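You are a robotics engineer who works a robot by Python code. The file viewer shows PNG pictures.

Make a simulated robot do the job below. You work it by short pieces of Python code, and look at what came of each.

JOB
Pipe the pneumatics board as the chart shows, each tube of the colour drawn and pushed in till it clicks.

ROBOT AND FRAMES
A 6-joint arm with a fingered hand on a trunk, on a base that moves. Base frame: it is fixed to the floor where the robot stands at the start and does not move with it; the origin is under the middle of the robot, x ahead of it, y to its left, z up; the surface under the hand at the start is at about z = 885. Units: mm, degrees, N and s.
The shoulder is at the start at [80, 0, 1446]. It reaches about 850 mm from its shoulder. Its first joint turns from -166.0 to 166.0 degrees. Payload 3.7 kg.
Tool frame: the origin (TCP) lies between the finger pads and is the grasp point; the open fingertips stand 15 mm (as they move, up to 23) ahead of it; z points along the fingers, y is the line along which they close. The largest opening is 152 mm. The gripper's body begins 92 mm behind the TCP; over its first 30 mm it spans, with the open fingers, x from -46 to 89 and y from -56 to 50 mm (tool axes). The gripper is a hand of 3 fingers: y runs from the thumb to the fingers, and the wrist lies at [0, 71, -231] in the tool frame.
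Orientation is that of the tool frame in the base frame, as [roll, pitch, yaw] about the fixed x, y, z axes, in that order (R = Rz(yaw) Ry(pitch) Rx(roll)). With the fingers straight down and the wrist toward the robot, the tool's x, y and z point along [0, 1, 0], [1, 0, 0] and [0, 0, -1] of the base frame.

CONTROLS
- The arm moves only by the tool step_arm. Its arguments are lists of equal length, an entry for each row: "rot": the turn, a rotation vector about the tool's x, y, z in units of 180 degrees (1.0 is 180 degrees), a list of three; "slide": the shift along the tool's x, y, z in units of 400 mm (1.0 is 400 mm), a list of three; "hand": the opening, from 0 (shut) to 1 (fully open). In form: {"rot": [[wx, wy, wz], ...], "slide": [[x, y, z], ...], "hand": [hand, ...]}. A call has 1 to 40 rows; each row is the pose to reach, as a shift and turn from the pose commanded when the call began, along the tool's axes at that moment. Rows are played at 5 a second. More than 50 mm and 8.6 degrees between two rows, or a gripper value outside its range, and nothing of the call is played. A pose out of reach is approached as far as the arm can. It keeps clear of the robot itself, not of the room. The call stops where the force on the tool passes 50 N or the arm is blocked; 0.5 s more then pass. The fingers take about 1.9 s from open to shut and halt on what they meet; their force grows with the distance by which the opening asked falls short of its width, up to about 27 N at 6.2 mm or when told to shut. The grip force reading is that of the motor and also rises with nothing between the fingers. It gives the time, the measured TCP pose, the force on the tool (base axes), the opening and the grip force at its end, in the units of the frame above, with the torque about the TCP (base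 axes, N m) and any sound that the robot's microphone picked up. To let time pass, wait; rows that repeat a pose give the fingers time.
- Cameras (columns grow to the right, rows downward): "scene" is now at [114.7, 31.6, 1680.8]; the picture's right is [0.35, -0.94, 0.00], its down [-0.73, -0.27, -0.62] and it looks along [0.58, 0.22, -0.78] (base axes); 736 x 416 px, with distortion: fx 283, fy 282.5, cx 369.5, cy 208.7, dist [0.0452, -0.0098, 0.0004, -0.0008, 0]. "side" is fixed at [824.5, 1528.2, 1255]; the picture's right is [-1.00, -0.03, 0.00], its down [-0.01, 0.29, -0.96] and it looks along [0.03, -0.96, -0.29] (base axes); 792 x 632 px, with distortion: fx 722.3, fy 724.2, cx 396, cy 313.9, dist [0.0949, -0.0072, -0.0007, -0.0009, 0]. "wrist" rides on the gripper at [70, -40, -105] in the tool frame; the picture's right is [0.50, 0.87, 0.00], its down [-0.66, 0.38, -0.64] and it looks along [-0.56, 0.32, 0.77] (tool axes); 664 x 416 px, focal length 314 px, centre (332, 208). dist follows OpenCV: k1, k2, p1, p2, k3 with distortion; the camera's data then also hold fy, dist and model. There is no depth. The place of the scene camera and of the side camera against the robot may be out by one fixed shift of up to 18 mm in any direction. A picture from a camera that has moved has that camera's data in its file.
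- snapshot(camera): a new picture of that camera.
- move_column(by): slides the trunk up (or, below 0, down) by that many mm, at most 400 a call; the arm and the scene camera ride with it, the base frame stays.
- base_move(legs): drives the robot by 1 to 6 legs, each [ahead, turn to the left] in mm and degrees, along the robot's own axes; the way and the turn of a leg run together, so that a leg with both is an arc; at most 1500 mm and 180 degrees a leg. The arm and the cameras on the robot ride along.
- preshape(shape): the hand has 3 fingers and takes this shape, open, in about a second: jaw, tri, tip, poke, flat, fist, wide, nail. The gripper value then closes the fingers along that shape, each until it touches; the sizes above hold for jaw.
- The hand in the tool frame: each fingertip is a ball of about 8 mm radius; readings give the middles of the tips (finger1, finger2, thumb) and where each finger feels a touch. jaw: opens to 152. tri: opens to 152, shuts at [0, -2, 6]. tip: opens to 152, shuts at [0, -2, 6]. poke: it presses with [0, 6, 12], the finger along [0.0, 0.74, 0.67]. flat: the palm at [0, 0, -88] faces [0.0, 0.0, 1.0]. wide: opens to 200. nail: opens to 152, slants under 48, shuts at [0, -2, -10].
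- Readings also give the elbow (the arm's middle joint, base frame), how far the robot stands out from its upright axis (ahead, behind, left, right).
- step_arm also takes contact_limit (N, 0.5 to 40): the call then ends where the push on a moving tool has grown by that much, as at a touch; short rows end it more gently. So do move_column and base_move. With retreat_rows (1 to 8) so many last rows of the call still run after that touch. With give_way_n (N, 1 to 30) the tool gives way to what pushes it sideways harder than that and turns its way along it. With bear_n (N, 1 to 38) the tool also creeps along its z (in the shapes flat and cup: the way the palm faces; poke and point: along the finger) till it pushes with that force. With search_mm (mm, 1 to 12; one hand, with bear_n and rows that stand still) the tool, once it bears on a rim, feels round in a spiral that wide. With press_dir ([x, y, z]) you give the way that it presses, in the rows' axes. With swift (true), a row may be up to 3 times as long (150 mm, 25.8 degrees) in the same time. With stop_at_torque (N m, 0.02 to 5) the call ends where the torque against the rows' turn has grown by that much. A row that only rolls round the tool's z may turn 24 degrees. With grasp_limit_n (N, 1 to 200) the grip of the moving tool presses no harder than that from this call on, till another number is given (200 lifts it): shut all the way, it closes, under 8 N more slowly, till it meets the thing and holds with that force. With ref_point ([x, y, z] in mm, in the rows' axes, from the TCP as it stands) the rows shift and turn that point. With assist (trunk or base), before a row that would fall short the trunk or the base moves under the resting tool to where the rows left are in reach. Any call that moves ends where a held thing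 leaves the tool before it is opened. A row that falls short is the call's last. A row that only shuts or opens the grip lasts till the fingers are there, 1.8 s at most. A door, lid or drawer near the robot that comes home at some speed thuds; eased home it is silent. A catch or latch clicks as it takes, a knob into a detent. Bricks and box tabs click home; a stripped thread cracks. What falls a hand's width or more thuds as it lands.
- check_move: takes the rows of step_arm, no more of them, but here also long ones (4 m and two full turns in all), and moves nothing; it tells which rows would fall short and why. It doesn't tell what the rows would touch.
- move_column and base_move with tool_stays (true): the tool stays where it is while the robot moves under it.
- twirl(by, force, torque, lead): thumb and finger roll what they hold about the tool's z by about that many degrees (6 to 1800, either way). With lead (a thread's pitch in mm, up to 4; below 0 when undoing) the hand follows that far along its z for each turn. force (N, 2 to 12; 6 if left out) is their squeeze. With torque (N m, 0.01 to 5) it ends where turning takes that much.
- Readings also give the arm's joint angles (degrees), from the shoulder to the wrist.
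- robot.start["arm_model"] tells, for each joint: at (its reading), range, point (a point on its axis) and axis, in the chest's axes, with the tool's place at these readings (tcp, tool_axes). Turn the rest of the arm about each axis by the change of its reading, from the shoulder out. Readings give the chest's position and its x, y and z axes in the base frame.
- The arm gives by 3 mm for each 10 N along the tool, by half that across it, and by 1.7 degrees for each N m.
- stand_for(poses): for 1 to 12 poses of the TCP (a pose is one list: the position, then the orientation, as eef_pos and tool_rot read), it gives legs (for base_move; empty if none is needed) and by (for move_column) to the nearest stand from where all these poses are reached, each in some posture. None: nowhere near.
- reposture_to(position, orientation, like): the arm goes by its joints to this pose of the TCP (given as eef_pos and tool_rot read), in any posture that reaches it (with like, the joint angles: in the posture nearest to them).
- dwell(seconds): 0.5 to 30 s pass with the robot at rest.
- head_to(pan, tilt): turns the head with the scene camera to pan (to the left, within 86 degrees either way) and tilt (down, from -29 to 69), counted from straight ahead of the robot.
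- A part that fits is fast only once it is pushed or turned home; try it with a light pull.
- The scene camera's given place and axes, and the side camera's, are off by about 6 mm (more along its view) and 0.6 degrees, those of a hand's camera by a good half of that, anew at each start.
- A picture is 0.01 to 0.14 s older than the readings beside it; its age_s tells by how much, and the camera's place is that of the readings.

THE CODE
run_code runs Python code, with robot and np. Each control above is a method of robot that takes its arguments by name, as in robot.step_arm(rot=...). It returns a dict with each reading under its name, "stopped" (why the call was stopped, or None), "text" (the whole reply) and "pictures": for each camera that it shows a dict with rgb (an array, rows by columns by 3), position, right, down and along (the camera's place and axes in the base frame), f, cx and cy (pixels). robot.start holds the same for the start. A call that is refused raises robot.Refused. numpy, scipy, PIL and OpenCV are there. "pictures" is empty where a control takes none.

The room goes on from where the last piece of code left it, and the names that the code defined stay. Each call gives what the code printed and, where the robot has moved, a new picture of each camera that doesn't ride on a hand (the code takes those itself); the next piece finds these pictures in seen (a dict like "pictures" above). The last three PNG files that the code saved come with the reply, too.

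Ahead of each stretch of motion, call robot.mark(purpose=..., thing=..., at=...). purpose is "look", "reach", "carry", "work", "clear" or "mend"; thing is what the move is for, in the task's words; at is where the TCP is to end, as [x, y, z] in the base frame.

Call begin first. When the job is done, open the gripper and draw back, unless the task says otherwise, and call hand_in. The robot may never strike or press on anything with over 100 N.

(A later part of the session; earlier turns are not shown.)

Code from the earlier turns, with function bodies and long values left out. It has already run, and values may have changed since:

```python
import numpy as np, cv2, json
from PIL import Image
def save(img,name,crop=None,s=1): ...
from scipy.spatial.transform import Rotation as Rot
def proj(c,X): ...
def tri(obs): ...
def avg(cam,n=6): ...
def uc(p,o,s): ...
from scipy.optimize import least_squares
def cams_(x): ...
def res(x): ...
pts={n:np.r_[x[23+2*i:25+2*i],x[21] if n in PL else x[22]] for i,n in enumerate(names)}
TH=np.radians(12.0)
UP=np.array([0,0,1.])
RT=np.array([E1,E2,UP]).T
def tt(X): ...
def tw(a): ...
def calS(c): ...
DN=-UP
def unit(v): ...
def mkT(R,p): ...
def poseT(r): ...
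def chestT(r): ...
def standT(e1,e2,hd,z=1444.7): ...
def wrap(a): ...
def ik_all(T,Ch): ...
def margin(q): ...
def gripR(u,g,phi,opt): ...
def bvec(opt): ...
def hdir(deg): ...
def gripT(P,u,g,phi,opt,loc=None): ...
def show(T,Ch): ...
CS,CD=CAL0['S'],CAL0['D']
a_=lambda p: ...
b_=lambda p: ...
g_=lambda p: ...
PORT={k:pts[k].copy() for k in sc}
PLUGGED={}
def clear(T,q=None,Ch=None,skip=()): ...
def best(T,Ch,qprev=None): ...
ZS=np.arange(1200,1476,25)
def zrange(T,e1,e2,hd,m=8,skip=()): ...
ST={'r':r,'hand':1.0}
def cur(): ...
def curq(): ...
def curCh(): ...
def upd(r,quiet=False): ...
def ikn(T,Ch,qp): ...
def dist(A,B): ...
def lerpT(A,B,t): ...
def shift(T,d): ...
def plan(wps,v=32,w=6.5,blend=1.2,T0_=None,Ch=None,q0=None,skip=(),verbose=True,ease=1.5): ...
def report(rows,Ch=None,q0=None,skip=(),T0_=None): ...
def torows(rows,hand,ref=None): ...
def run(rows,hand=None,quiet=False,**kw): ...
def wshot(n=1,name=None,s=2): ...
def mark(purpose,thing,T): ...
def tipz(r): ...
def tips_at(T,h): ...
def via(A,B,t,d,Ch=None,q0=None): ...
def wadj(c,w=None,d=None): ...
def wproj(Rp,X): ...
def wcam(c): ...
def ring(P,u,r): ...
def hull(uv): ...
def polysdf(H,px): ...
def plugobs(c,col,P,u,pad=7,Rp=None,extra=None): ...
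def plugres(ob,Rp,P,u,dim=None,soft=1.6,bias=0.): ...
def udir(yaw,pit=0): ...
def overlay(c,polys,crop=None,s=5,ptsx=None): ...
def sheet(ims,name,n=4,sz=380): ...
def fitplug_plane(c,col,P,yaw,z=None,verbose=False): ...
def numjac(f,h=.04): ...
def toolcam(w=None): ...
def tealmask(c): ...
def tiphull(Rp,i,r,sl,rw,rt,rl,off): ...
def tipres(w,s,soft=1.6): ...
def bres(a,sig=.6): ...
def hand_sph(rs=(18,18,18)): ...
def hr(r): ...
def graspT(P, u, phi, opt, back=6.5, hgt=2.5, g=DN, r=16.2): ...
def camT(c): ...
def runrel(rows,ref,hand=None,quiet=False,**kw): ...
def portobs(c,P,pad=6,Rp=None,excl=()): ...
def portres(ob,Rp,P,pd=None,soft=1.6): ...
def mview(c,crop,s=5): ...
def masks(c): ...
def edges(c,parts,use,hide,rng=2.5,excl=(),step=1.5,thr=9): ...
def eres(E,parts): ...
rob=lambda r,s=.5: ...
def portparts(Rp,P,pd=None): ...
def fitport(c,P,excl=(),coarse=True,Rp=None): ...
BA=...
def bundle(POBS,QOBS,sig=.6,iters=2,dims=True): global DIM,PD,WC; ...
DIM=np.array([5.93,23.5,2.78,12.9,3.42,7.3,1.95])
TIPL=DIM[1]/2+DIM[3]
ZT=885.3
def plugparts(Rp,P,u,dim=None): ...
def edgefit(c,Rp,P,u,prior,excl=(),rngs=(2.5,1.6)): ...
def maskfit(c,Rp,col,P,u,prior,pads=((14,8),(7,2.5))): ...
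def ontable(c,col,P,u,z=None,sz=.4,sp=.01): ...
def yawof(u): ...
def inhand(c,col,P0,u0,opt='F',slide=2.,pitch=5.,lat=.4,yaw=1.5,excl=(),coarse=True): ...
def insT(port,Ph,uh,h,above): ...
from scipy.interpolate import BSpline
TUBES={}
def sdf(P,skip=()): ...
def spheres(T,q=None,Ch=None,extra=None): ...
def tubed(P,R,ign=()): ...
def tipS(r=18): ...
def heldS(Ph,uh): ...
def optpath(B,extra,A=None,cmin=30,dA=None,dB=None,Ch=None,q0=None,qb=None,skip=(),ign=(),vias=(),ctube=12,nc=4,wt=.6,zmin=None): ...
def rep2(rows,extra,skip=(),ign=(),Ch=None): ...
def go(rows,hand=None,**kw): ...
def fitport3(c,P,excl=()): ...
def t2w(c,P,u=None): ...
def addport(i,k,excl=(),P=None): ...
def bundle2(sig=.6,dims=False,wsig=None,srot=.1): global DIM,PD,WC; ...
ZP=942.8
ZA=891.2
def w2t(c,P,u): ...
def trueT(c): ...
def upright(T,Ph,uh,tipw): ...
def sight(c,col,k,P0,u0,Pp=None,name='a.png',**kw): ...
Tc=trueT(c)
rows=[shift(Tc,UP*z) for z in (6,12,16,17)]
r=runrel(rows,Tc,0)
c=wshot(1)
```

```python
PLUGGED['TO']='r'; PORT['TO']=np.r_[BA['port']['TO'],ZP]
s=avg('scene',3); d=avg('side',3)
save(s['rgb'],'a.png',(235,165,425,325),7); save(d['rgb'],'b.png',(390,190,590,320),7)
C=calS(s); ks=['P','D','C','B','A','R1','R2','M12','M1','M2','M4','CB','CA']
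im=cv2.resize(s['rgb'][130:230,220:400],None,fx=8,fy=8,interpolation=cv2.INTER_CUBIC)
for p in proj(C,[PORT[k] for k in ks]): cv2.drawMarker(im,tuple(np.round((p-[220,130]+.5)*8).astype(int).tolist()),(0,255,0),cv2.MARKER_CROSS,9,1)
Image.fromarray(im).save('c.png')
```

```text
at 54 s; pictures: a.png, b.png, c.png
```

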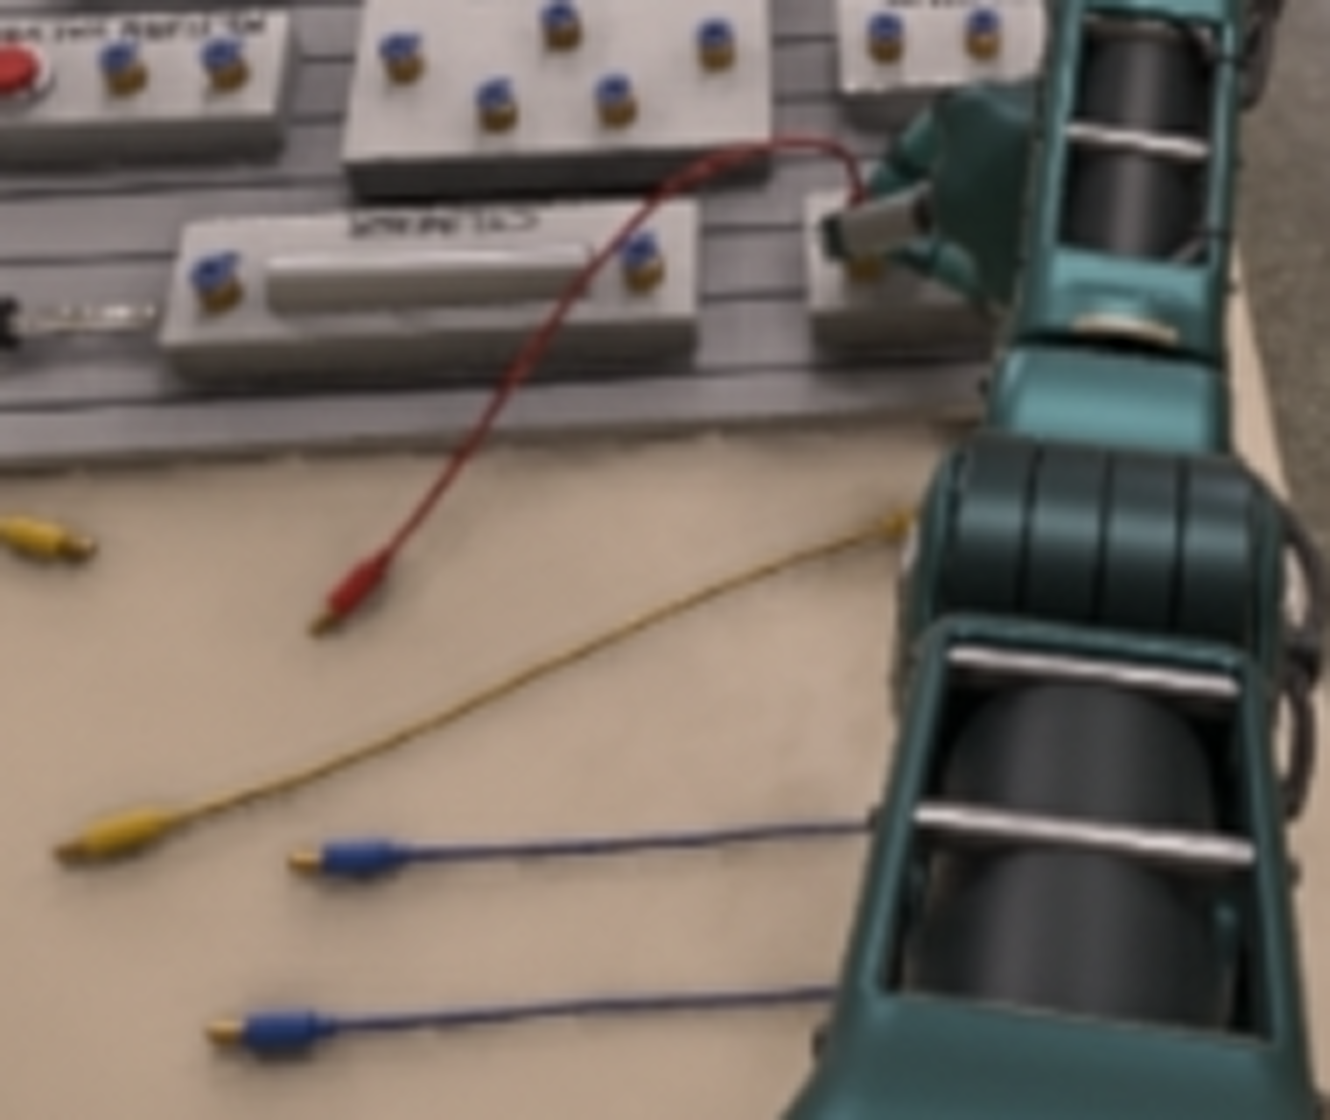

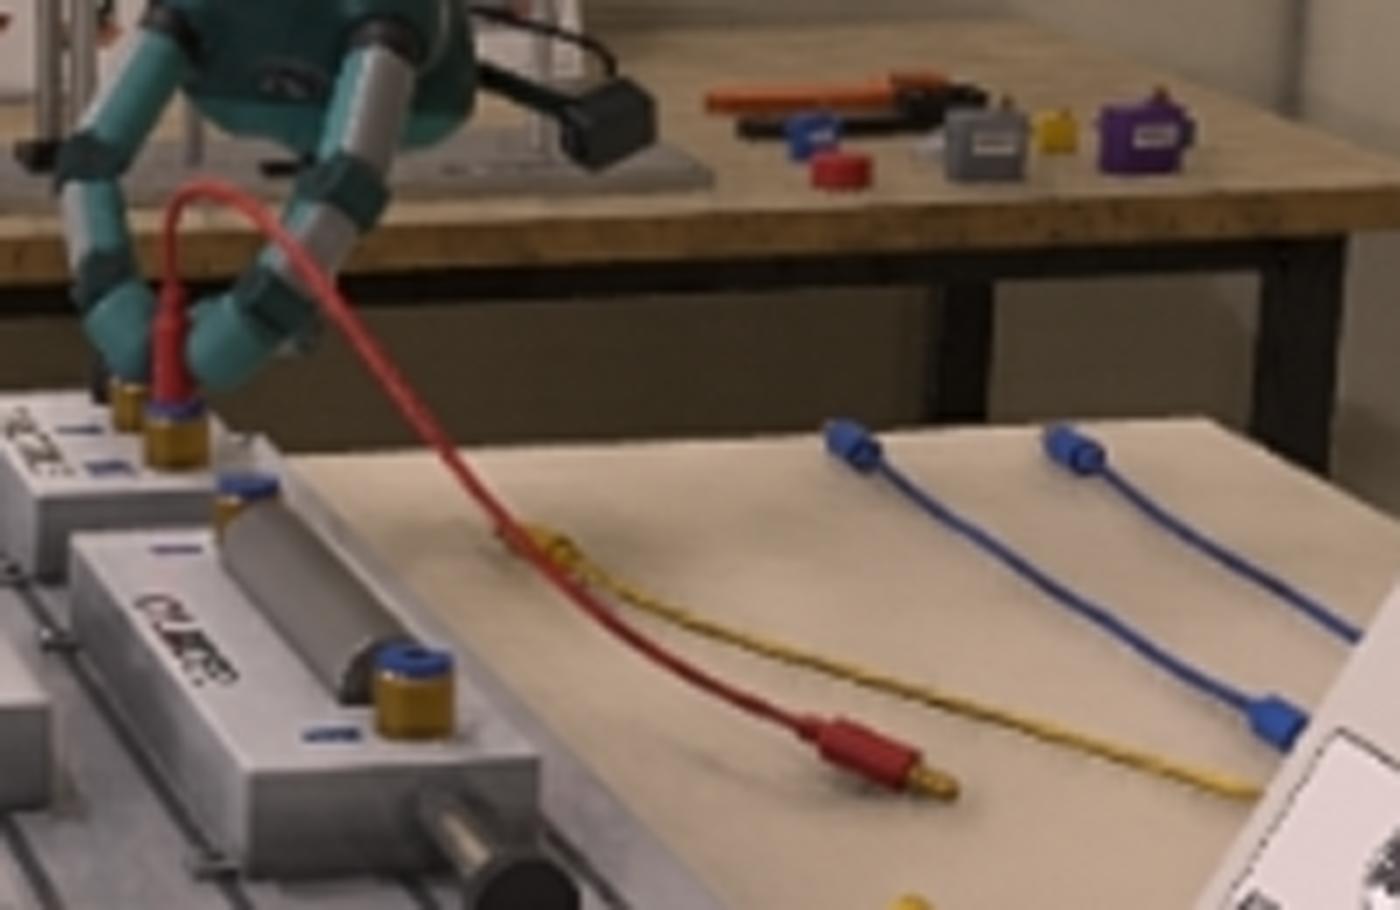

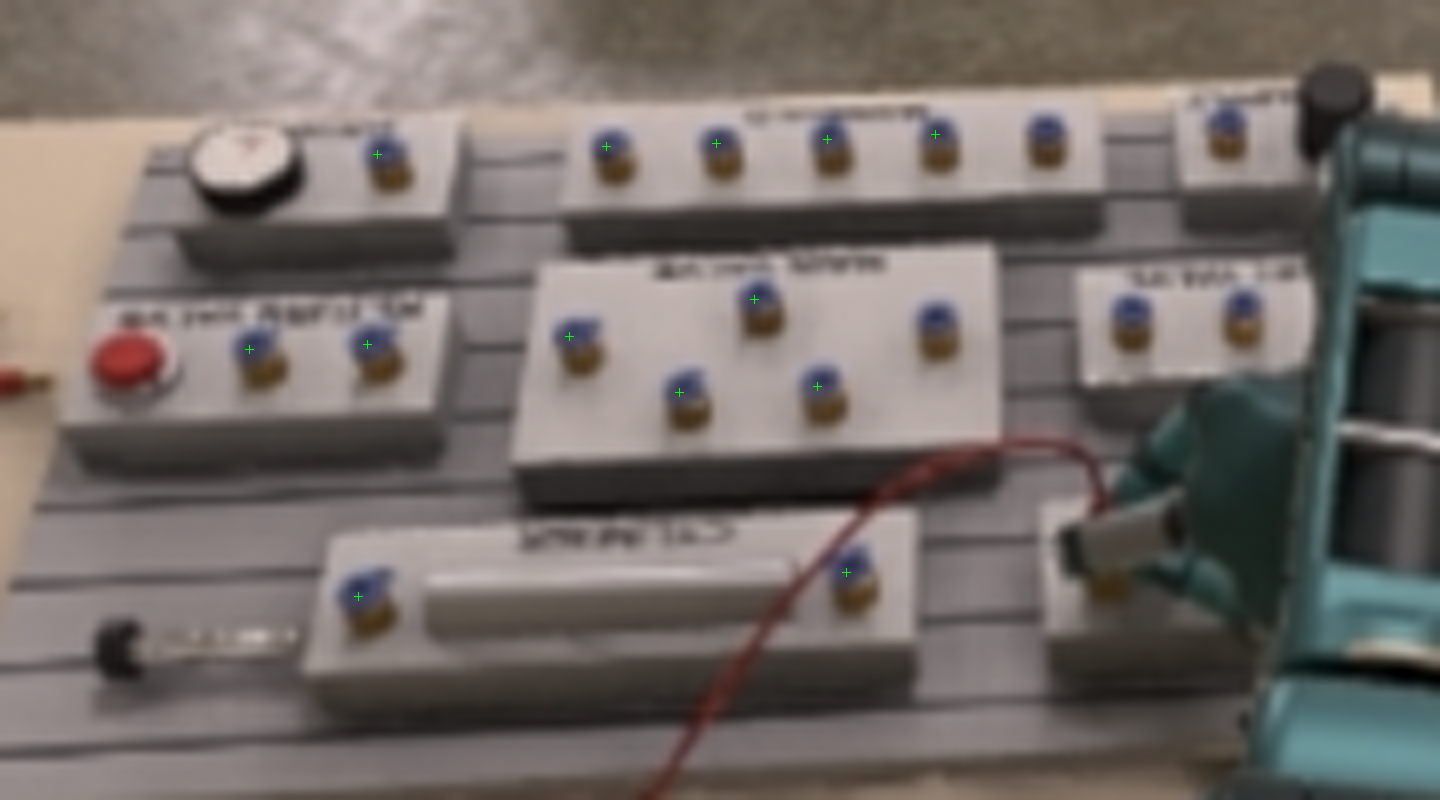

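```python
dP=np.mean([np.r_[BA['port'][k],0]-np.r_[pts[k][:2],0] for k in BA['port']],0); print(dP)
for k in PORT: PORT[k]=np.r_[BA['port'][k] if k in ('TO','TI','CA') else (pts[k]+dP)[:2],ZP]
sa=lambda p:uc(p,(235,165),7); sb=lambda p:uc(p,(390,190),7)
Xa,e=tri([(C,sa((356,587))),(CD,sb((867,755)))]); print(tt(Xa),e)
Xt,e=tri([(C,sa((313,633))),(CD,sb((955,791)))]); print(tt(Xt),e)
Xr,e=tri([(C,sa((386,551))),(CD,sb((798,722)))]); print(tt(Xr),e)
ur=unit(Xt-Xr); print(yawof(ur),np.degrees(np.arcsin(-ur[2])))
def segd(p,poly):
    a=poly[:-1];b=poly[1:];d=b-a; t=np.clip(((p[:,None]-a)*d).sum(2)/((d*d).sum(1)+1e-9),0,1); return np.linalg.norm(p[:,None]-(a+t[...,None]*d),axis=2).min(1)
LT=298.
def fittube(A,dA,B,dB,obs,init=None):
    n=9; kn=np.r_[[0]*3,np.linspace(0,1,n-2),[1]*3]; Bm=BSpline.design_matrix(np.linspace(0,1,40),kn,3).toarray(); h=LT/(n-3)/3
    def cv(a): return Bm@np.r_[[A,A+dA*h],a.reshape(-1,3),[B+dB*h,B]]
    if init is None:
        t=np.linspace(0,1,n-2)[1:-1,None]; init=(1-t)**3*A+3*(1-t)**2*t*(A+dA*150)+3*(1-t)*t*t*(B+dB*150)+t**3*B
    def f(a):
        Q=cv(a); L=np.linalg.norm(np.diff(Q,axis=0),axis=1); out=[(L-LT/39)*.8,np.diff(Q,2,axis=0).ravel()*.5]
        for cam,poly in obs: out.append(segd(np.array(poly),proj(cam,Q))*2)
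        return np.concatenate(out)
    o=least_squares(f,np.array(init).ravel(),max_nfev=40); Q=cv(o.x); print('tube',[tt(q).round().astype(int).tolist() for q in Q[::5]],'len %.0f'%np.linalg.norm(np.diff(Q,axis=0),axis=1).sum(),'cost %.0f'%o.cost); return Q
TUBES['r1']=fittube(PORT['TO']+UP*31,UP,Xr,-ur,[(C,[sa(p) for p in [(858,180),(830,148),(780,140),(720,160),(660,195),(590,275),(520,372),(450,470)]]),(CD,[sb(p) for p in [(172,240),(195,187),(240,195),(290,250),(370,355),(450,455),(530,550),(620,630),(720,692)]])])
uf=udir(yawof(ur))
for opt,st in (('F',None),('T',(380,-295,90))):
  for phi in (38,45):
    for dy in (0,-15,-25,-35):
        G=graspT(np.r_[Xa[:2],ZA],udir(yawof(ur)+dy),phi,opt,hgt=5); Ch=curCh() if st is None else standT(*st,1393); q,m=best(G,Ch); P_,R_=spheres(G,q,Ch)
        print(opt,phi,dy,'margin',round(m),'clear',round((sdf(P_)-R_)[15:].min()),'tube',round(tubed(P_,R_)[15:].min()))
```

```text
[-1.5 -0.8  0. ]
[254.  394.7 892.3] [np.float64(0.7177928108675055), np.float64(0.7177928108672901)]
[236.8 411.4 886.8] [np.float64(0.7757936210738388), np.float64(0.7757936210739163)]
[267.6 382.5 897.9] [np.float64(0.13030703740268876), np.float64(0.13030703740261645)]
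136.803395800055 14.776514435862085
tube [[385, 178, 974], [386, 195, 1005], [380, 231, 1009], [367, 265, 993], [353, 291, 971], [335, 315, 946], [315, 339, 923], [290, 363, 906]] len 298 cost 9
F 38 0 margin -99 clear 11 tube -22
F 38 -15 margin -99 clear -25 tube -33
F 38 -25 margin -99 clear -5 tube -3
F 38 -35 margin -99 clear 33 tube 17
F 45 0 margin -99 clear 21 tube -11
F 45 -15 margin -99 clear 4 tube -30
F 45 -25 margin -99 clear 15 tube 5
F 45 -35 margin -99 clear 44 tube 22
T 38 0 margin -99 clear 11 tube -16
T 38 -15 margin 19 clear 25 tube -9
T 38 -25 margin 32 clear 36 tube 2
T 38 -35 margin 40 clear 44 tube 17
T 45 0 margin -99 clear 21 tube -4
T 45 -15 margin 11 clear 35 tube 1
T 45 -25 margin 27 clear 46 tube 12
T 45 -35 margin 35 clear 56 tube 22
at 54 s; pictures: none, as the robot has not moved
```

```python
def evalT(T,Ch,ign=(),skip=()):
    q,m=best(T,Ch); P_,R_=spheres(T,q,Ch); return round(m),round((sdf(P_,skip)-R_)[[2,3,4,7,8,9,12,13,14]+list(range(15,len(R_)))].min()),round(tubed(P_,R_,ign).min())
def scan(T,st,ign=(),skip=()):
    o=[(z,)+evalT(T,standT(*st,z),ign,skip) for z in ZS]; ok=[a for a in o if a[1]>=7 and a[2]>0]
    return None if not ok else '%d-%d c%d t%d'%(ok[0][0],ok[-1][0],max(a[2] for a in ok),max(a[3] for a in ok))
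NEAR=(*tt(curCh()[:3,3])[:2],-12.2); print(NEAR)
for st in (NEAR,(330,-295,90),(400,-295,90),(470,-295,90)):
  print(st)
  for opt in 'FT':
    for dy in (0,-10,-20):
        print('  ',opt,dy,[scan(graspT(Xa,udir(137+dy,15),phi,opt,hgt=5),st) for phi in (33,38)])
phT=lambda opt,phi=45:(bvec(opt)*4.7+[0,0,13.2],np.array([0,0,np.cos(np.radians(phi))])-bvec(opt)*np.sin(np.radians(phi)))
for st in (NEAR,(400,-295,90)):
  for opt in 'FT': print(opt,[(h,scan(insT(PORT['CA'],*phT(opt),h,-15),st,('r1',),('CA',))) for h in (-180,-150,-120,-60,-30,0,30)])
```

```text
(np.float64(-298.6135928061659), np.float64(208.43364541269924), -12.2)
(np.float64(-298.6135928061659), np.float64(208.43364541269924), -12.2)
   F 0 [None, None]
   F -10 [None, None]
   F -20 [None, None]
   T 0 [None, None]
   T -10 [None, None]
   T -20 [None, None]
(330, -295, 90)
   F 0 ['1275-1400 c18 t-6', '1250-1400 c22 t4']
   F -10 ['1275-1425 c18 t-26', '1250-1425 c22 t-6']
   F -20 ['1250-1450 c19 t-7', '1250-1450 c23 t7']
   T 0 ['1300-1300 c18 t5', None]
   T -10 ['1300-1350 c18 t8', '1300-1325 c22 t13']
   T -20 ['1275-1400 c19 t6', '1300-1375 c23 t7']
(400, -295, 90)
   F 0 ['1250-1400 c18 t-6', '1250-1400 c22 t4']
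   F -10 ['1275-1425 c18 t-26', '1250-1425 c22 t-6']
   F -20 ['1250-1450 c19 t-7', '1250-1450 c23 t7']
   T 0 ['1275-1300 c18 t5', '1275-1275 c22 t15']
   T -10 ['1275-1350 c18 t8', '1275-1325 c22 t13']
   T -20 ['1250-1400 c19 t6', '1250-1375 c23 t7']
(470, -295, 90)
   F 0 ['1250-1400 c18 t-6', '1225-1400 c22 t4']
   F -10 ['1275-1425 c18 t-26', '1250-1425 c22 t-6']
   F -20 ['1250-1425 c19 t-7', '1250-1425 c23 t7']
   T 0 ['1250-1275 c18 t5', '1225-1250 c22 t15']
   T -10 ['1225-1350 c18 t8', '1225-1300 c22 t13']
   T -20 ['1200-1375 c19 t6', '1200-1350 c23 t7']
F [(-180, None), (-150, None), (-120, None), (-60, '1250-1350 c19 t500'), (-30, '1350-1475 c42 t500'), (0, '1375-1475 c50 t500'), (30, '1350-1475 c38 t500')]
T [(-180, None), (-150, None), (-120, None), (-60, None), (-30, '1200-1400 c42 t500'), (0, '1225-1475 c50 t500'), (30, '1250-1475 c38 t500')]
F [(-180, '1375-1475 c6 t500'), (-150, '1325-1375 c19 t500'), (-120, '1200-1200 c18 t500'), (-60, None), (-30, '1300-1375 c42 t500'), (0, '1375-1475 c50 t500'), (30, '1425-1475 c38 t500')]
T [(-180, '1250-1475 c6 t500'), (-150, '1200-1275 c19 t500'), (-120, None), (-60, None), (-30, None), (0, None), (30, None)]
at 54 s; pictures: none, as the robot has not moved
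```

```python
G2=graspT(Xa,udir(137,15),38,'F',hgt=5)
ChR=standT(400,-297,90,curCh()[2,3]); TR=curCh()@np.linalg.inv(ChR)@shift(G2,UP*175-udir(137)*40)
print(tt(TR[:3,3]),best(TR,curCh()))
Tc=trueT(c); back=-Tc[:3,2]
A_=shift(cur(),back*22+UP*8)
wps=optpath(TR,tipS(22),A=A_,dA=back+UP*.5,cmin=40,ctube=25,wt=1.5)
rows=[shift(cur(),UP*1),shift(cur(),back*3+UP*3)]+plan([A_]+wps,T0_=shift(cur(),back*3+UP*3),blend=.8,skip=('TO',)); rep2(rows,tipS(20),('TO',))
```

```text
[ 373.7  183.2 1083. ] (array([  3.5,  31.6,  89.5,  55.7, -65.5, 133.4]), np.float64(38.59622726253883))
rows 34 min margin 7@6 min clear 14@0 max dq 7 max step [18.3  6.5] end q [  4  32  89  56 -65 133]
 path [[379, 170, 958], [363, 147, 997], [361, 129, 1016], [370, 133, 1034], [375, 146, 1047], [376, 158, 1059], [375, 172, 1072], [374, 183, 1083]]
 clear [5, 9, 14, 20, 27, 33, 38, 41, 45, 47, 50, 53, 56, 60, 64, 68, 72, 76, 80, 81, 82, 83, 85, 87, 90, 92, 96, 100, 103, 108, 113, 118, 120, 121, 123, 124]
 tubes [9, 7, 6, 10, 15, 20, 25, 29, 34, 38, 41, 45, 45, 43, 41, 39, 37, 36, 35, 34, 35, 35, 37, 39, 41, 43, 46, 48, 48, 48, 49, 50, 52, 54, 57, 58]
at 54 s; pictures: none, as the robot has not moved
```

```python
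ChR=standT(400,-297,90,1378)
print(show(G2,ChR),[ (h,show(insT(PORT['CA'],*phT('F'),h,0),ChR)) for h in (-30,-15,0,-150,-165)])
mark('clear','red tube, first plug',TR)
hs=[hr(20)]*len(rows)
r=go(rows,hs)
d=avg('side',2); save(d['rgb'],'b.png',(340,120,600,320),5)
```

```text
[([0, 34, 49, 79, -46, 93], 29), ([0, 34, 49, -101, 46, -87], 9)] [(-30, [([-13, 58, 30, -4, -92, 133], 10)]), (-15, [([-15, 49, 51, -4, -102, 119], 13)]), (0, [([-16, 41, 65, -5, -108, 104], 7)]), (-150, [([10, 56, 36, 4, -95, -129], 16)]), (-165, [([11, 47, 54, 5, -103, -115], 12)])]
NOT RUN: would fall short: row 33, 34, 35, 36 (row 33: joint 5 at its end (1 is at the shoulder); short by 3.0 mm and 260.0 degrees; another posture of the arm reaches the last pose; with assist the robot looks for a place from which the rows are in reach)
fingertips at the last pose, as now bent (base frame): [[819.0, 106.0, 1078.0], [804.0, 120.0, 1078.0], [812.0, 114.0, 1086.0]]
at 54 s; pictures: scene, side, b.png
```

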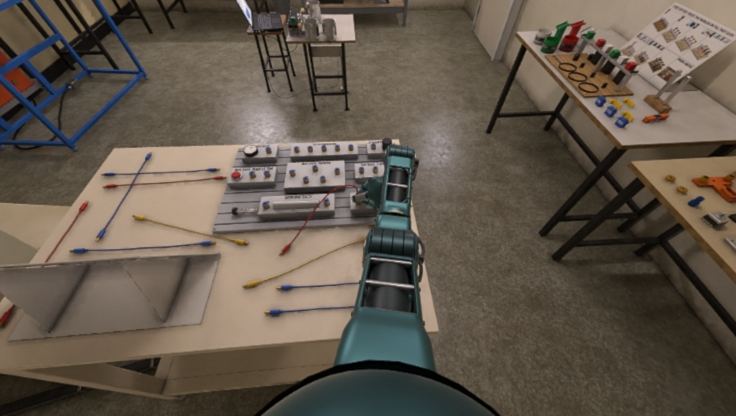

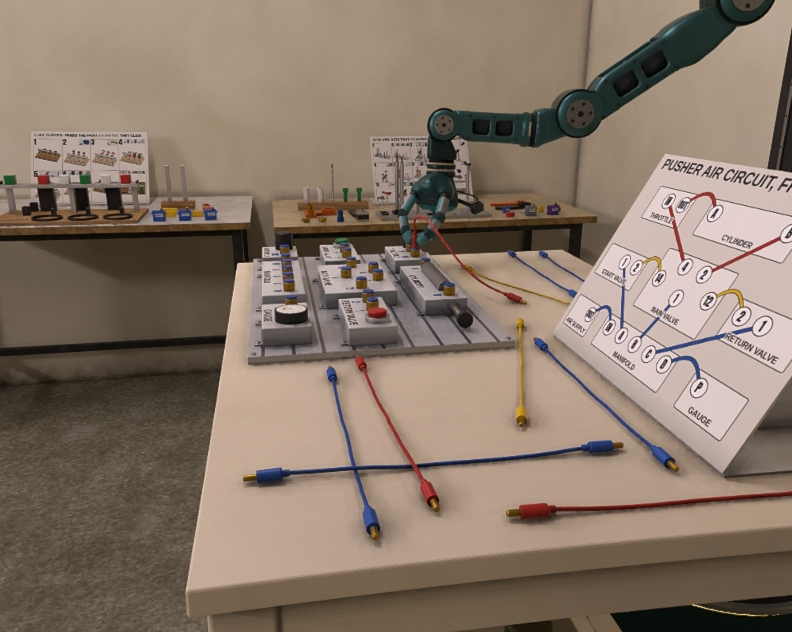

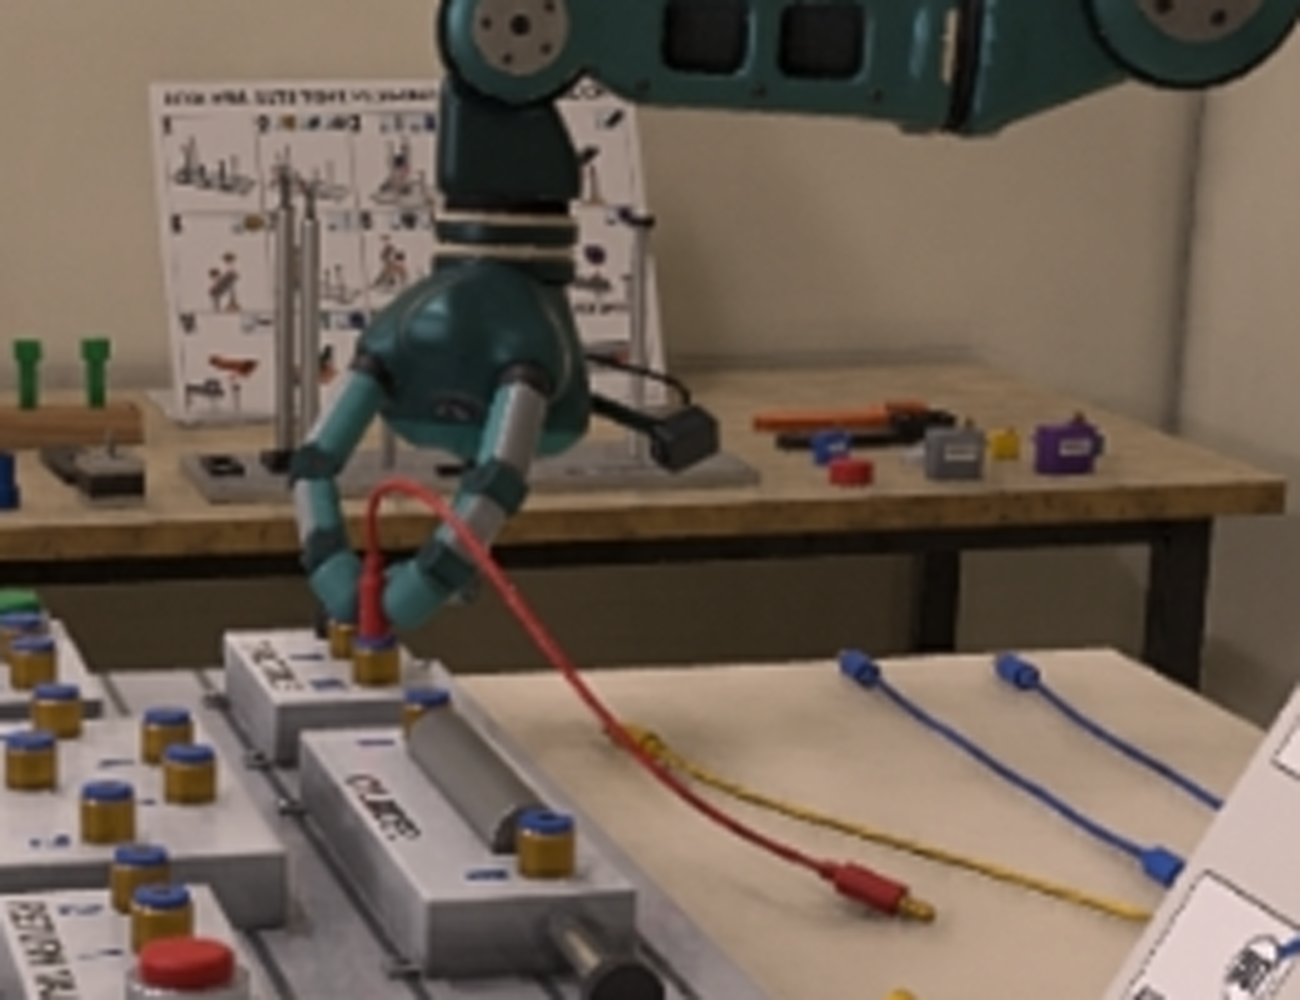

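```python
def torows(rows,hand,ref=None):
    ref=cur() if ref is None else ref; Ri=ref[:3,:3].T
    hs=[hand]*len(rows) if np.isscalar(hand) else list(hand); rv=[]; p=np.zeros(3)
    for T in rows:
        v=Rot.from_matrix(Ri@T[:3,:3]).as_rotvec(); n=np.linalg.norm(v)
        if n>1e-6:
            v2=v*(1-2*np.pi/n)
            if np.linalg.norm(v2-p)<np.linalg.norm(v-p): v=v2
        rv.append((v/np.pi).tolist()); p=v
    return dict(rot=rv,slide=[(Ri@(T[:3,3]-ref[:3,3])/400).tolist() for T in rows],hand=[float(h) for h in hs])
a=torows(rows,hs); print(np.round(a['rot'][-1],2).tolist())
try:
    r=go(rows,hs)
except robot.Refused as e: print('refused',e)
d=avg('side',2); save(d['rgb'],'b.png',(340,120,600,320),5)
```

```text
[-0.1, -0.07, 1.06]
t 63.9 stop: None | tbl [ 372.3  184.2 1082.7] F [0.  0.  0.5] open 23.9 grip 0.1 q [  3  32  90  56 -66 134] zc 1393.0
    fingertips: [[17.9, 9.7, 6.8], [-18.4, 10.3, 6.0], [-0.3, -19.8, 6.2]]
    joints allow a turn about the tool's z of: [30.0, -90.0]
at 64 s; pictures: scene, side, b.png
```

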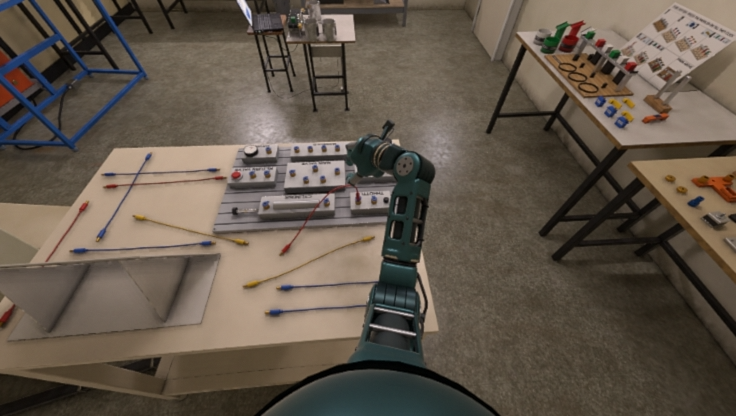

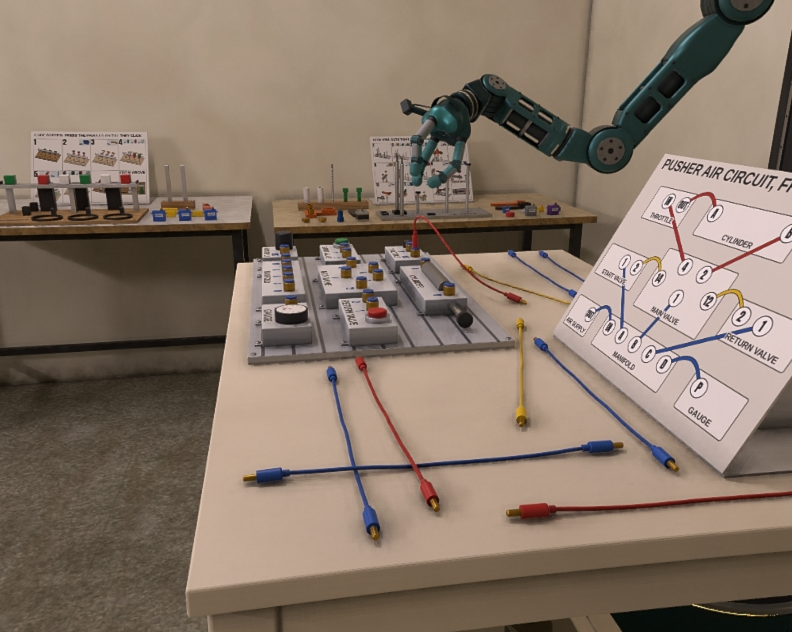

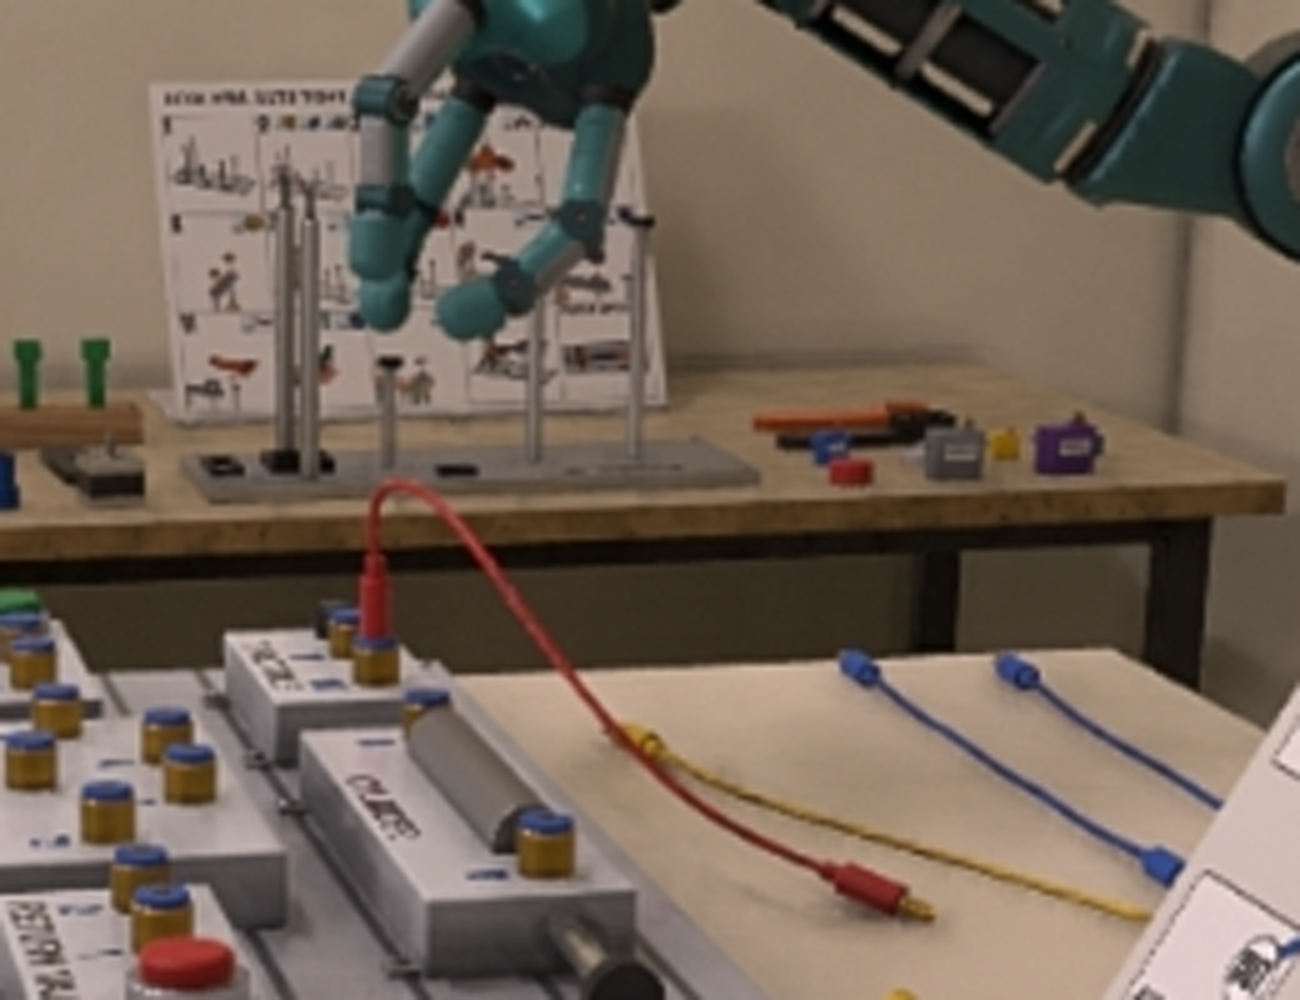

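```python
c=wshot(2,'a.png')
def bpose():
    x,y,h=ST['r']['robot x, y, heading']; a=tt([x,y,0]); return np.array([a[0],a[1],h-np.degrees(TH)])
def sim_legs(legs,p=None):
    p=bpose() if p is None else np.array(p,float); out=[]
    for L,a in legs:
        n=20
        for i in range(n): h=np.radians(p[2]+a/n/2); p=p+[L/n*np.cos(h),L/n*np.sin(h),a/n]; out.append(p)
    return np.array(out)
print(bpose()); legs=[[-128,-90-bpose()[2]],[395,0]]; print(sim_legs(legs)[19::20])
mark('reach','red tube, second plug',G2)
upd(robot.base_move(legs=legs)); print(bpose(),ST['r']['stands out'])
```

```text
wrist picture 15
[-299.2  208.   -12.2]
[[-373.6  300.1  -90. ]
 [-373.6  -94.9  -90. ]]
t 70.2 stop: None | tbl [-244.6 -763.7 1083.5] F [ 0.5 -0.6 -0.4] open 23.9 grip 0.1 q [  4  31  90  56 -66 134] zc 1392.8
    fingertips: [[17.9, 9.7, 6.8], [-18.4, 10.3, 6.0], [-0.3, -19.8, 6.2]]
[-367.1 -103.   -89.3] [714.0, 268.0, 304.0, 304.0]
at 70 s; pictures: scene, side, a.png
```

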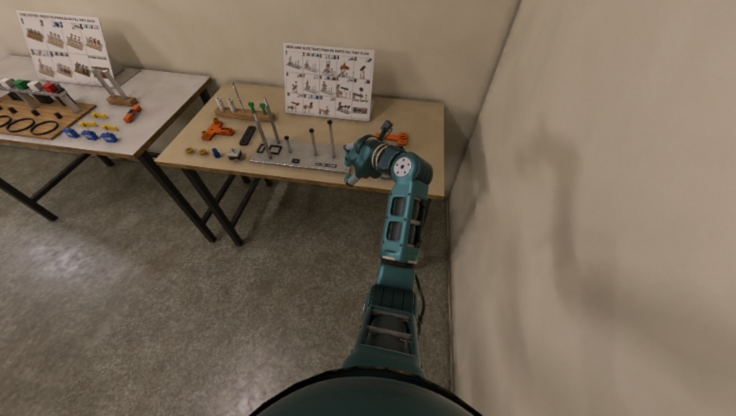

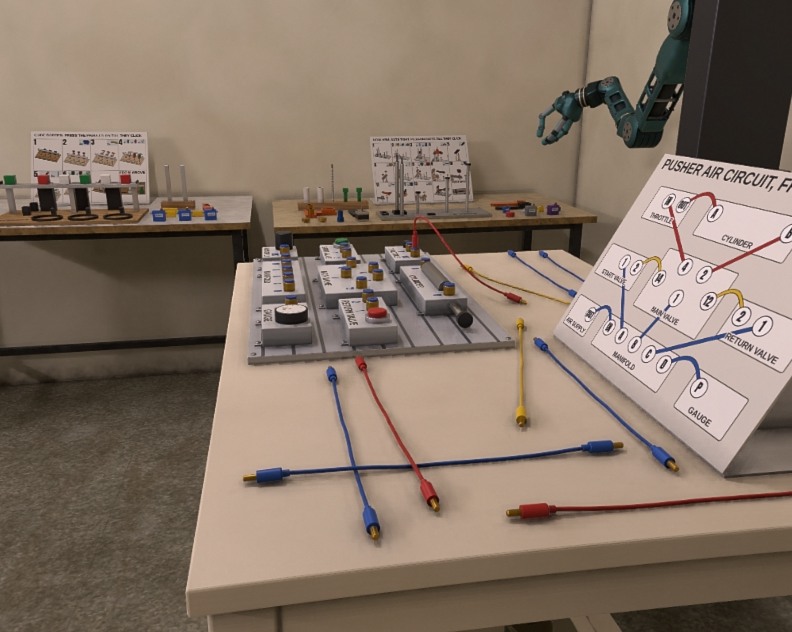

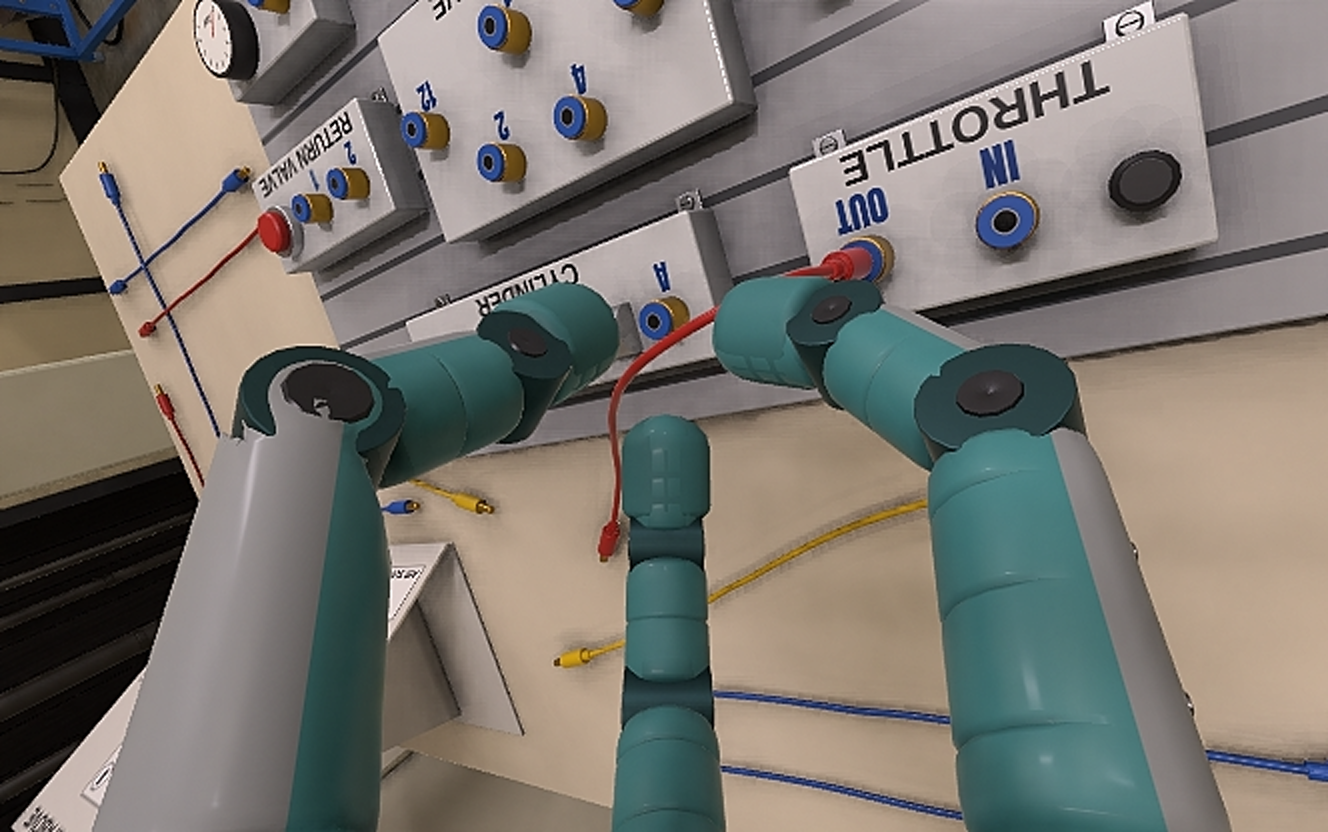

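```python
def solve_legs(f,x0,goal):
    o=least_squares(lambda a:np.r_[sim_legs(f(a))[-1]-goal,(a-np.array(x0))*.01],x0); return [[float(round(a,1)),float(round(b,1))] for a,b in f(o.x)]
h0=bpose()[2]
legs=solve_legs(lambda a:[[a[0],-h0],[a[1],0],[300,90]],[620,180],[390,-305,90]); print(legs,sim_legs(legs)[19::20])
upd(robot.base_move(legs=legs)); print(bpose(),ST['r']['stands out'])
c=wshot(2,'a.png')
```

```text
[[619.9, 89.3], [168.2, 0.0], [300.0, 90.0]] [[  30.7 -496.     0. ]
 [ 198.9 -496.     0. ]
 [ 390.  -305.    90. ]]
t 79.7 stop: None | tbl [ 260.   369.3 1084.5] F [ 1.1 -0.4  1. ] open 23.9 grip 0.1 q [  3  31  90  56 -66 134] zc 1392.9
    fingertips: [[17.9, 9.7, 6.8], [-18.4, 10.3, 6.0], [-0.3, -19.8, 6.2]]
    cut short: leg 1, 3
[ 382.9 -289.3   90.5] [713.0, 268.0, 304.0, 304.0]
wrist picture 16
at 80 s; pictures: scene, side, a.png
```

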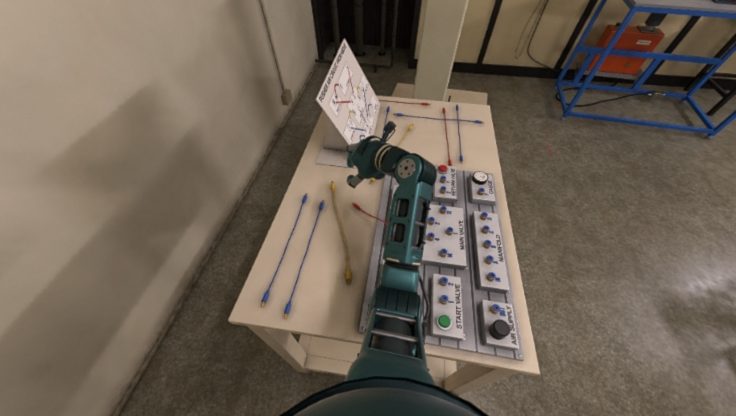

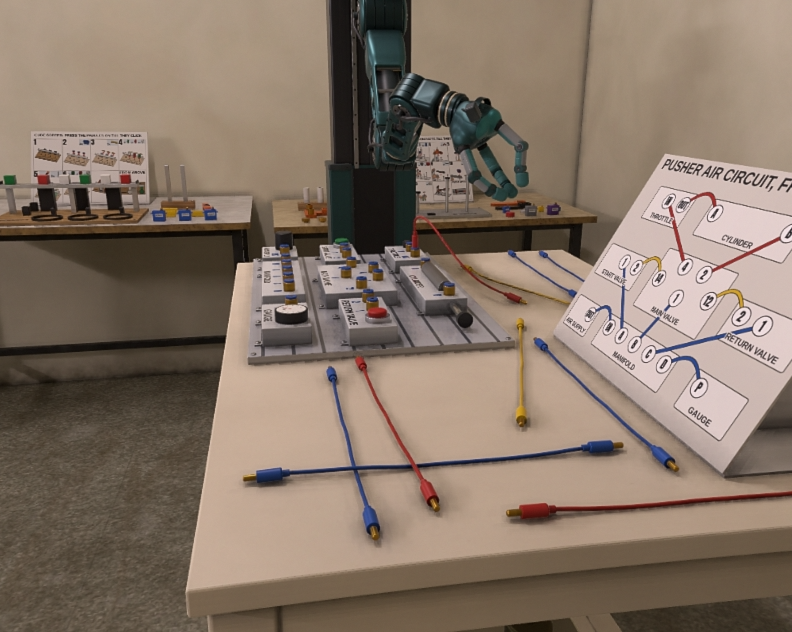

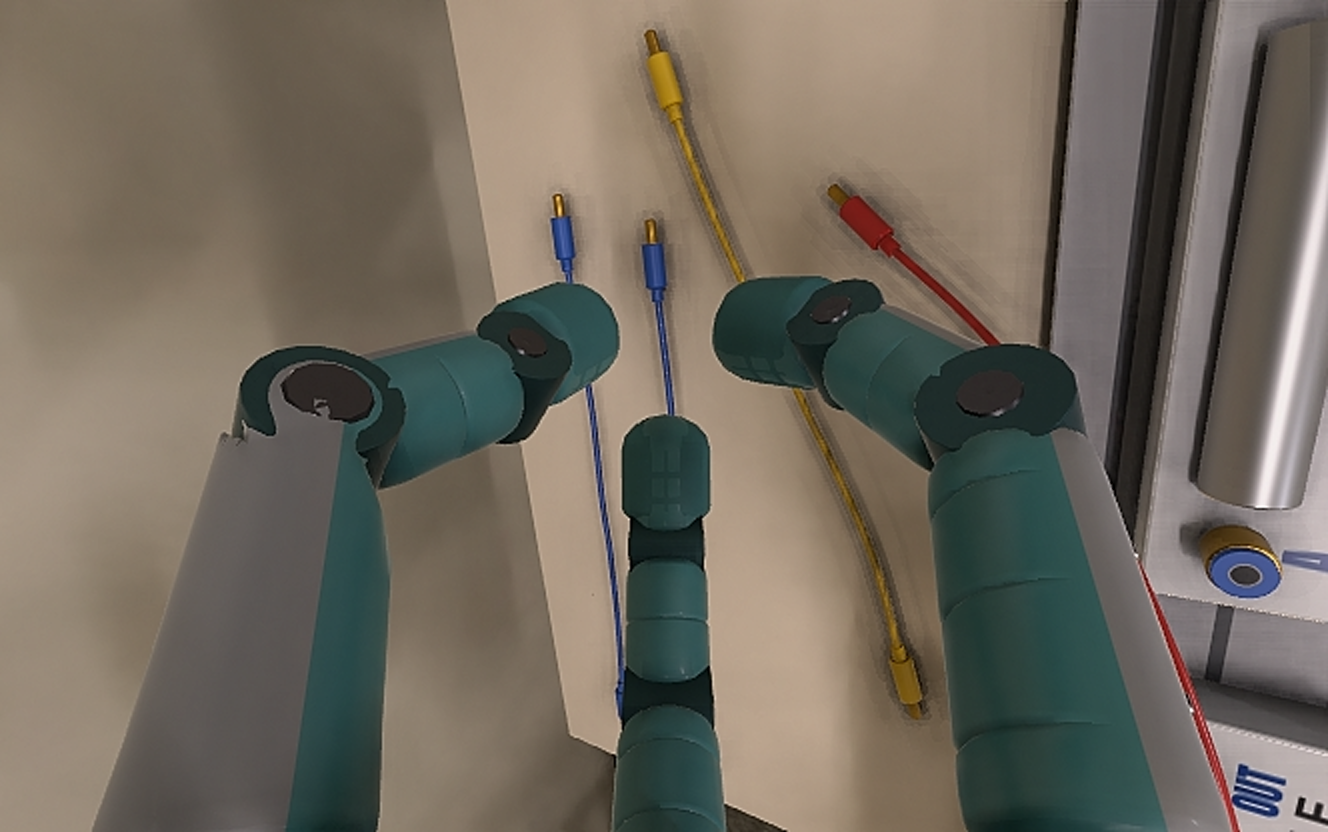

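```python
print(ST['r']['text'])
def tilted(c,col,P,u,zs=None):
    # plug resting with its front on the table, rear possibly lifted
    Rp=wadj(c)
    def low(P,u):
        cp=np.sqrt(1-u[2]**2); return min((P+u*(DIM[1]/2-.3))[2]-DIM[0]*cp,(P+u*(TIPL-.6))[2]-(DIM[2]-.3)*cp,(P-u*DIM[1]/2)[2]-DIM[0]*cp)
    u0=u.copy(); zs=ZT if zs is None else zs
    pr=lambda P,u:np.r_[(low(P,u)-zs)/.4,(u[2]-u0[2])/.08]
    P,u=maskfit(c,Rp,col,P,u,lambda P,u:pr(P,u)*3); P,u,e,n,sd_=edgefit(c,Rp,P,u,pr)
    print('plug at',tt(P),'yaw %.1f pitch %.1f err %.2f n %d'%(yawof(u),-np.degrees(np.arcsin(u[2])),e,n),sd_); return P,u
Pr,ur=tilted(c,'r',Xa,udir(137,14)); ims=[overlay(c,plugparts(wadj(c),Pr,ur),s=8)]
LIE={}
for n,yw in (('yN_l',110),('b2_l',90),('b1_l',90)):
    LIE[n]=ontable(c,n[0],pts[n],udir(yw)); ims.append(overlay(c,plugparts(wadj(c),*LIE[n]),s=8))
sheet(ims,'a.png')
for k in ('TI','M4','M2','M12','M1','R2','R1','CA'): addport(15,k)
addport(16,'CA')
bundle2(dims=True,wsig=np.array([2.5,2.5,2.5,.4,.4,.4]))
s=avg('scene',3); save(s['rgb'],'b.png',(410,160,540,370),6); save(s['rgb'],'c.png',(305,30,395,160),9)
```

```text
clock: 79.7
eef_pos: [665.6, 273.9, 1084.5]
tool_rot: [-142.9, 0.1, 60.1]
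ft_force: [1.2, -0.2, 1.0]
moment: [-0.03, 0.02, 0.02]
opening: 23.9
gripper_force: 0.1
shape: jaw
fingertips: [[17.9, 9.7, 6.8], [-18.4, 10.3, 6.0], [-0.3, -19.8, 6.2]]
joint angles: [3.4, 31.4, 0.0, 89.8, 55.8, -65.6, 133.5]
elbow: [875.8, -59.8, 1119.5]
trunk travel left (down, up): [-753.0, 87.0]
robot x, y, heading: [922.7, -344.8, 102.5]
stands out: [713.0, 268.0, 304.0, 304.0]
chest position: [926.1, -345.3, 1392.9]
chest axes: [[-0.2221, 0.975, -0.0004], [-0.975, -0.2221, -0.0002], [-0.0002, 0.0004, 1.0]]
head pan, tilt: [8.0, 52.1]
cut short: leg 1, 3
plug at [253.2 396.6 893.7] yaw 135.7 pitch 13.3 err 0.17 n 64 [0.2 0.2 0.6 1.6 1.5]
plug at [154.6 472.8 891.2] yaw 104.8 pitch 0.1 err 0.31 n 66
plug at [137.7 384.3 891.2] yaw 90.1 pitch -0.0 err 0.17 n 55
plug at [ 75.3 404.2 891.2] yaw 90.1 pitch 0.0 err 0.17 n 55
cost 187 WC [-0.17, -2.49, 1.26, 0.31, 0.07, -0.47] sd [0.38, 0.39, 0.47, 0.08, 0.08, 0.1] DIM [5.94, 23.4, 2.77, 12.93, 3.43, 7.23, 1.95] PD [8.48, 3.02, 9.41, 15.02, 3.29] zp 891.1 zq 942.7
{'CA': [386.1, 276.8], 'M1': [539.7, 317.9], 'M12': [522.2, 393.5], 'M2': [486.8, 346.4], 'M4': [486.4, 290.2], 'R1': [523.2, 523.6], 'R2': [522.8, 476.5], 'S1': [520.2, 112.6], 'SUP': [639.2, 108.9], 'TI': [384.9, 128.6], 'TO': [385.3, 178.6]}
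{0: [-0.2, 0.4, 0.4, 0.0, -0.0, 0.0], 1: [-0.1, -0.1, -0.5, -0.1, -0.1, 0.0], 2: [-0.4, -0.0, 0.5, -0.0, 0.0, -0.0], 3: [0.1, 0.1, 0.7, 0.0, 0.1, 0.0], 4: [0.4, 0.2, -0.2, -0.0, -0.0, -0.0], 5: [0.1, -0.4, -0.3, -0.0, -0.0, -0.0], 7: [0.9, 0.3, -0.1, 0.0, 0.0, 0.0], 8: [-0.4, 0.2, 0.2, 0.0, -0.0, -0.1], 15: [0.0, -0.3, -0.1, -0.0, -0.0, 0.0], 16: [-0.2, 0.2, -0.2, -0.0, 0.0, 0.0]}
at 80 s; pictures: a.png, b.png, c.png
```

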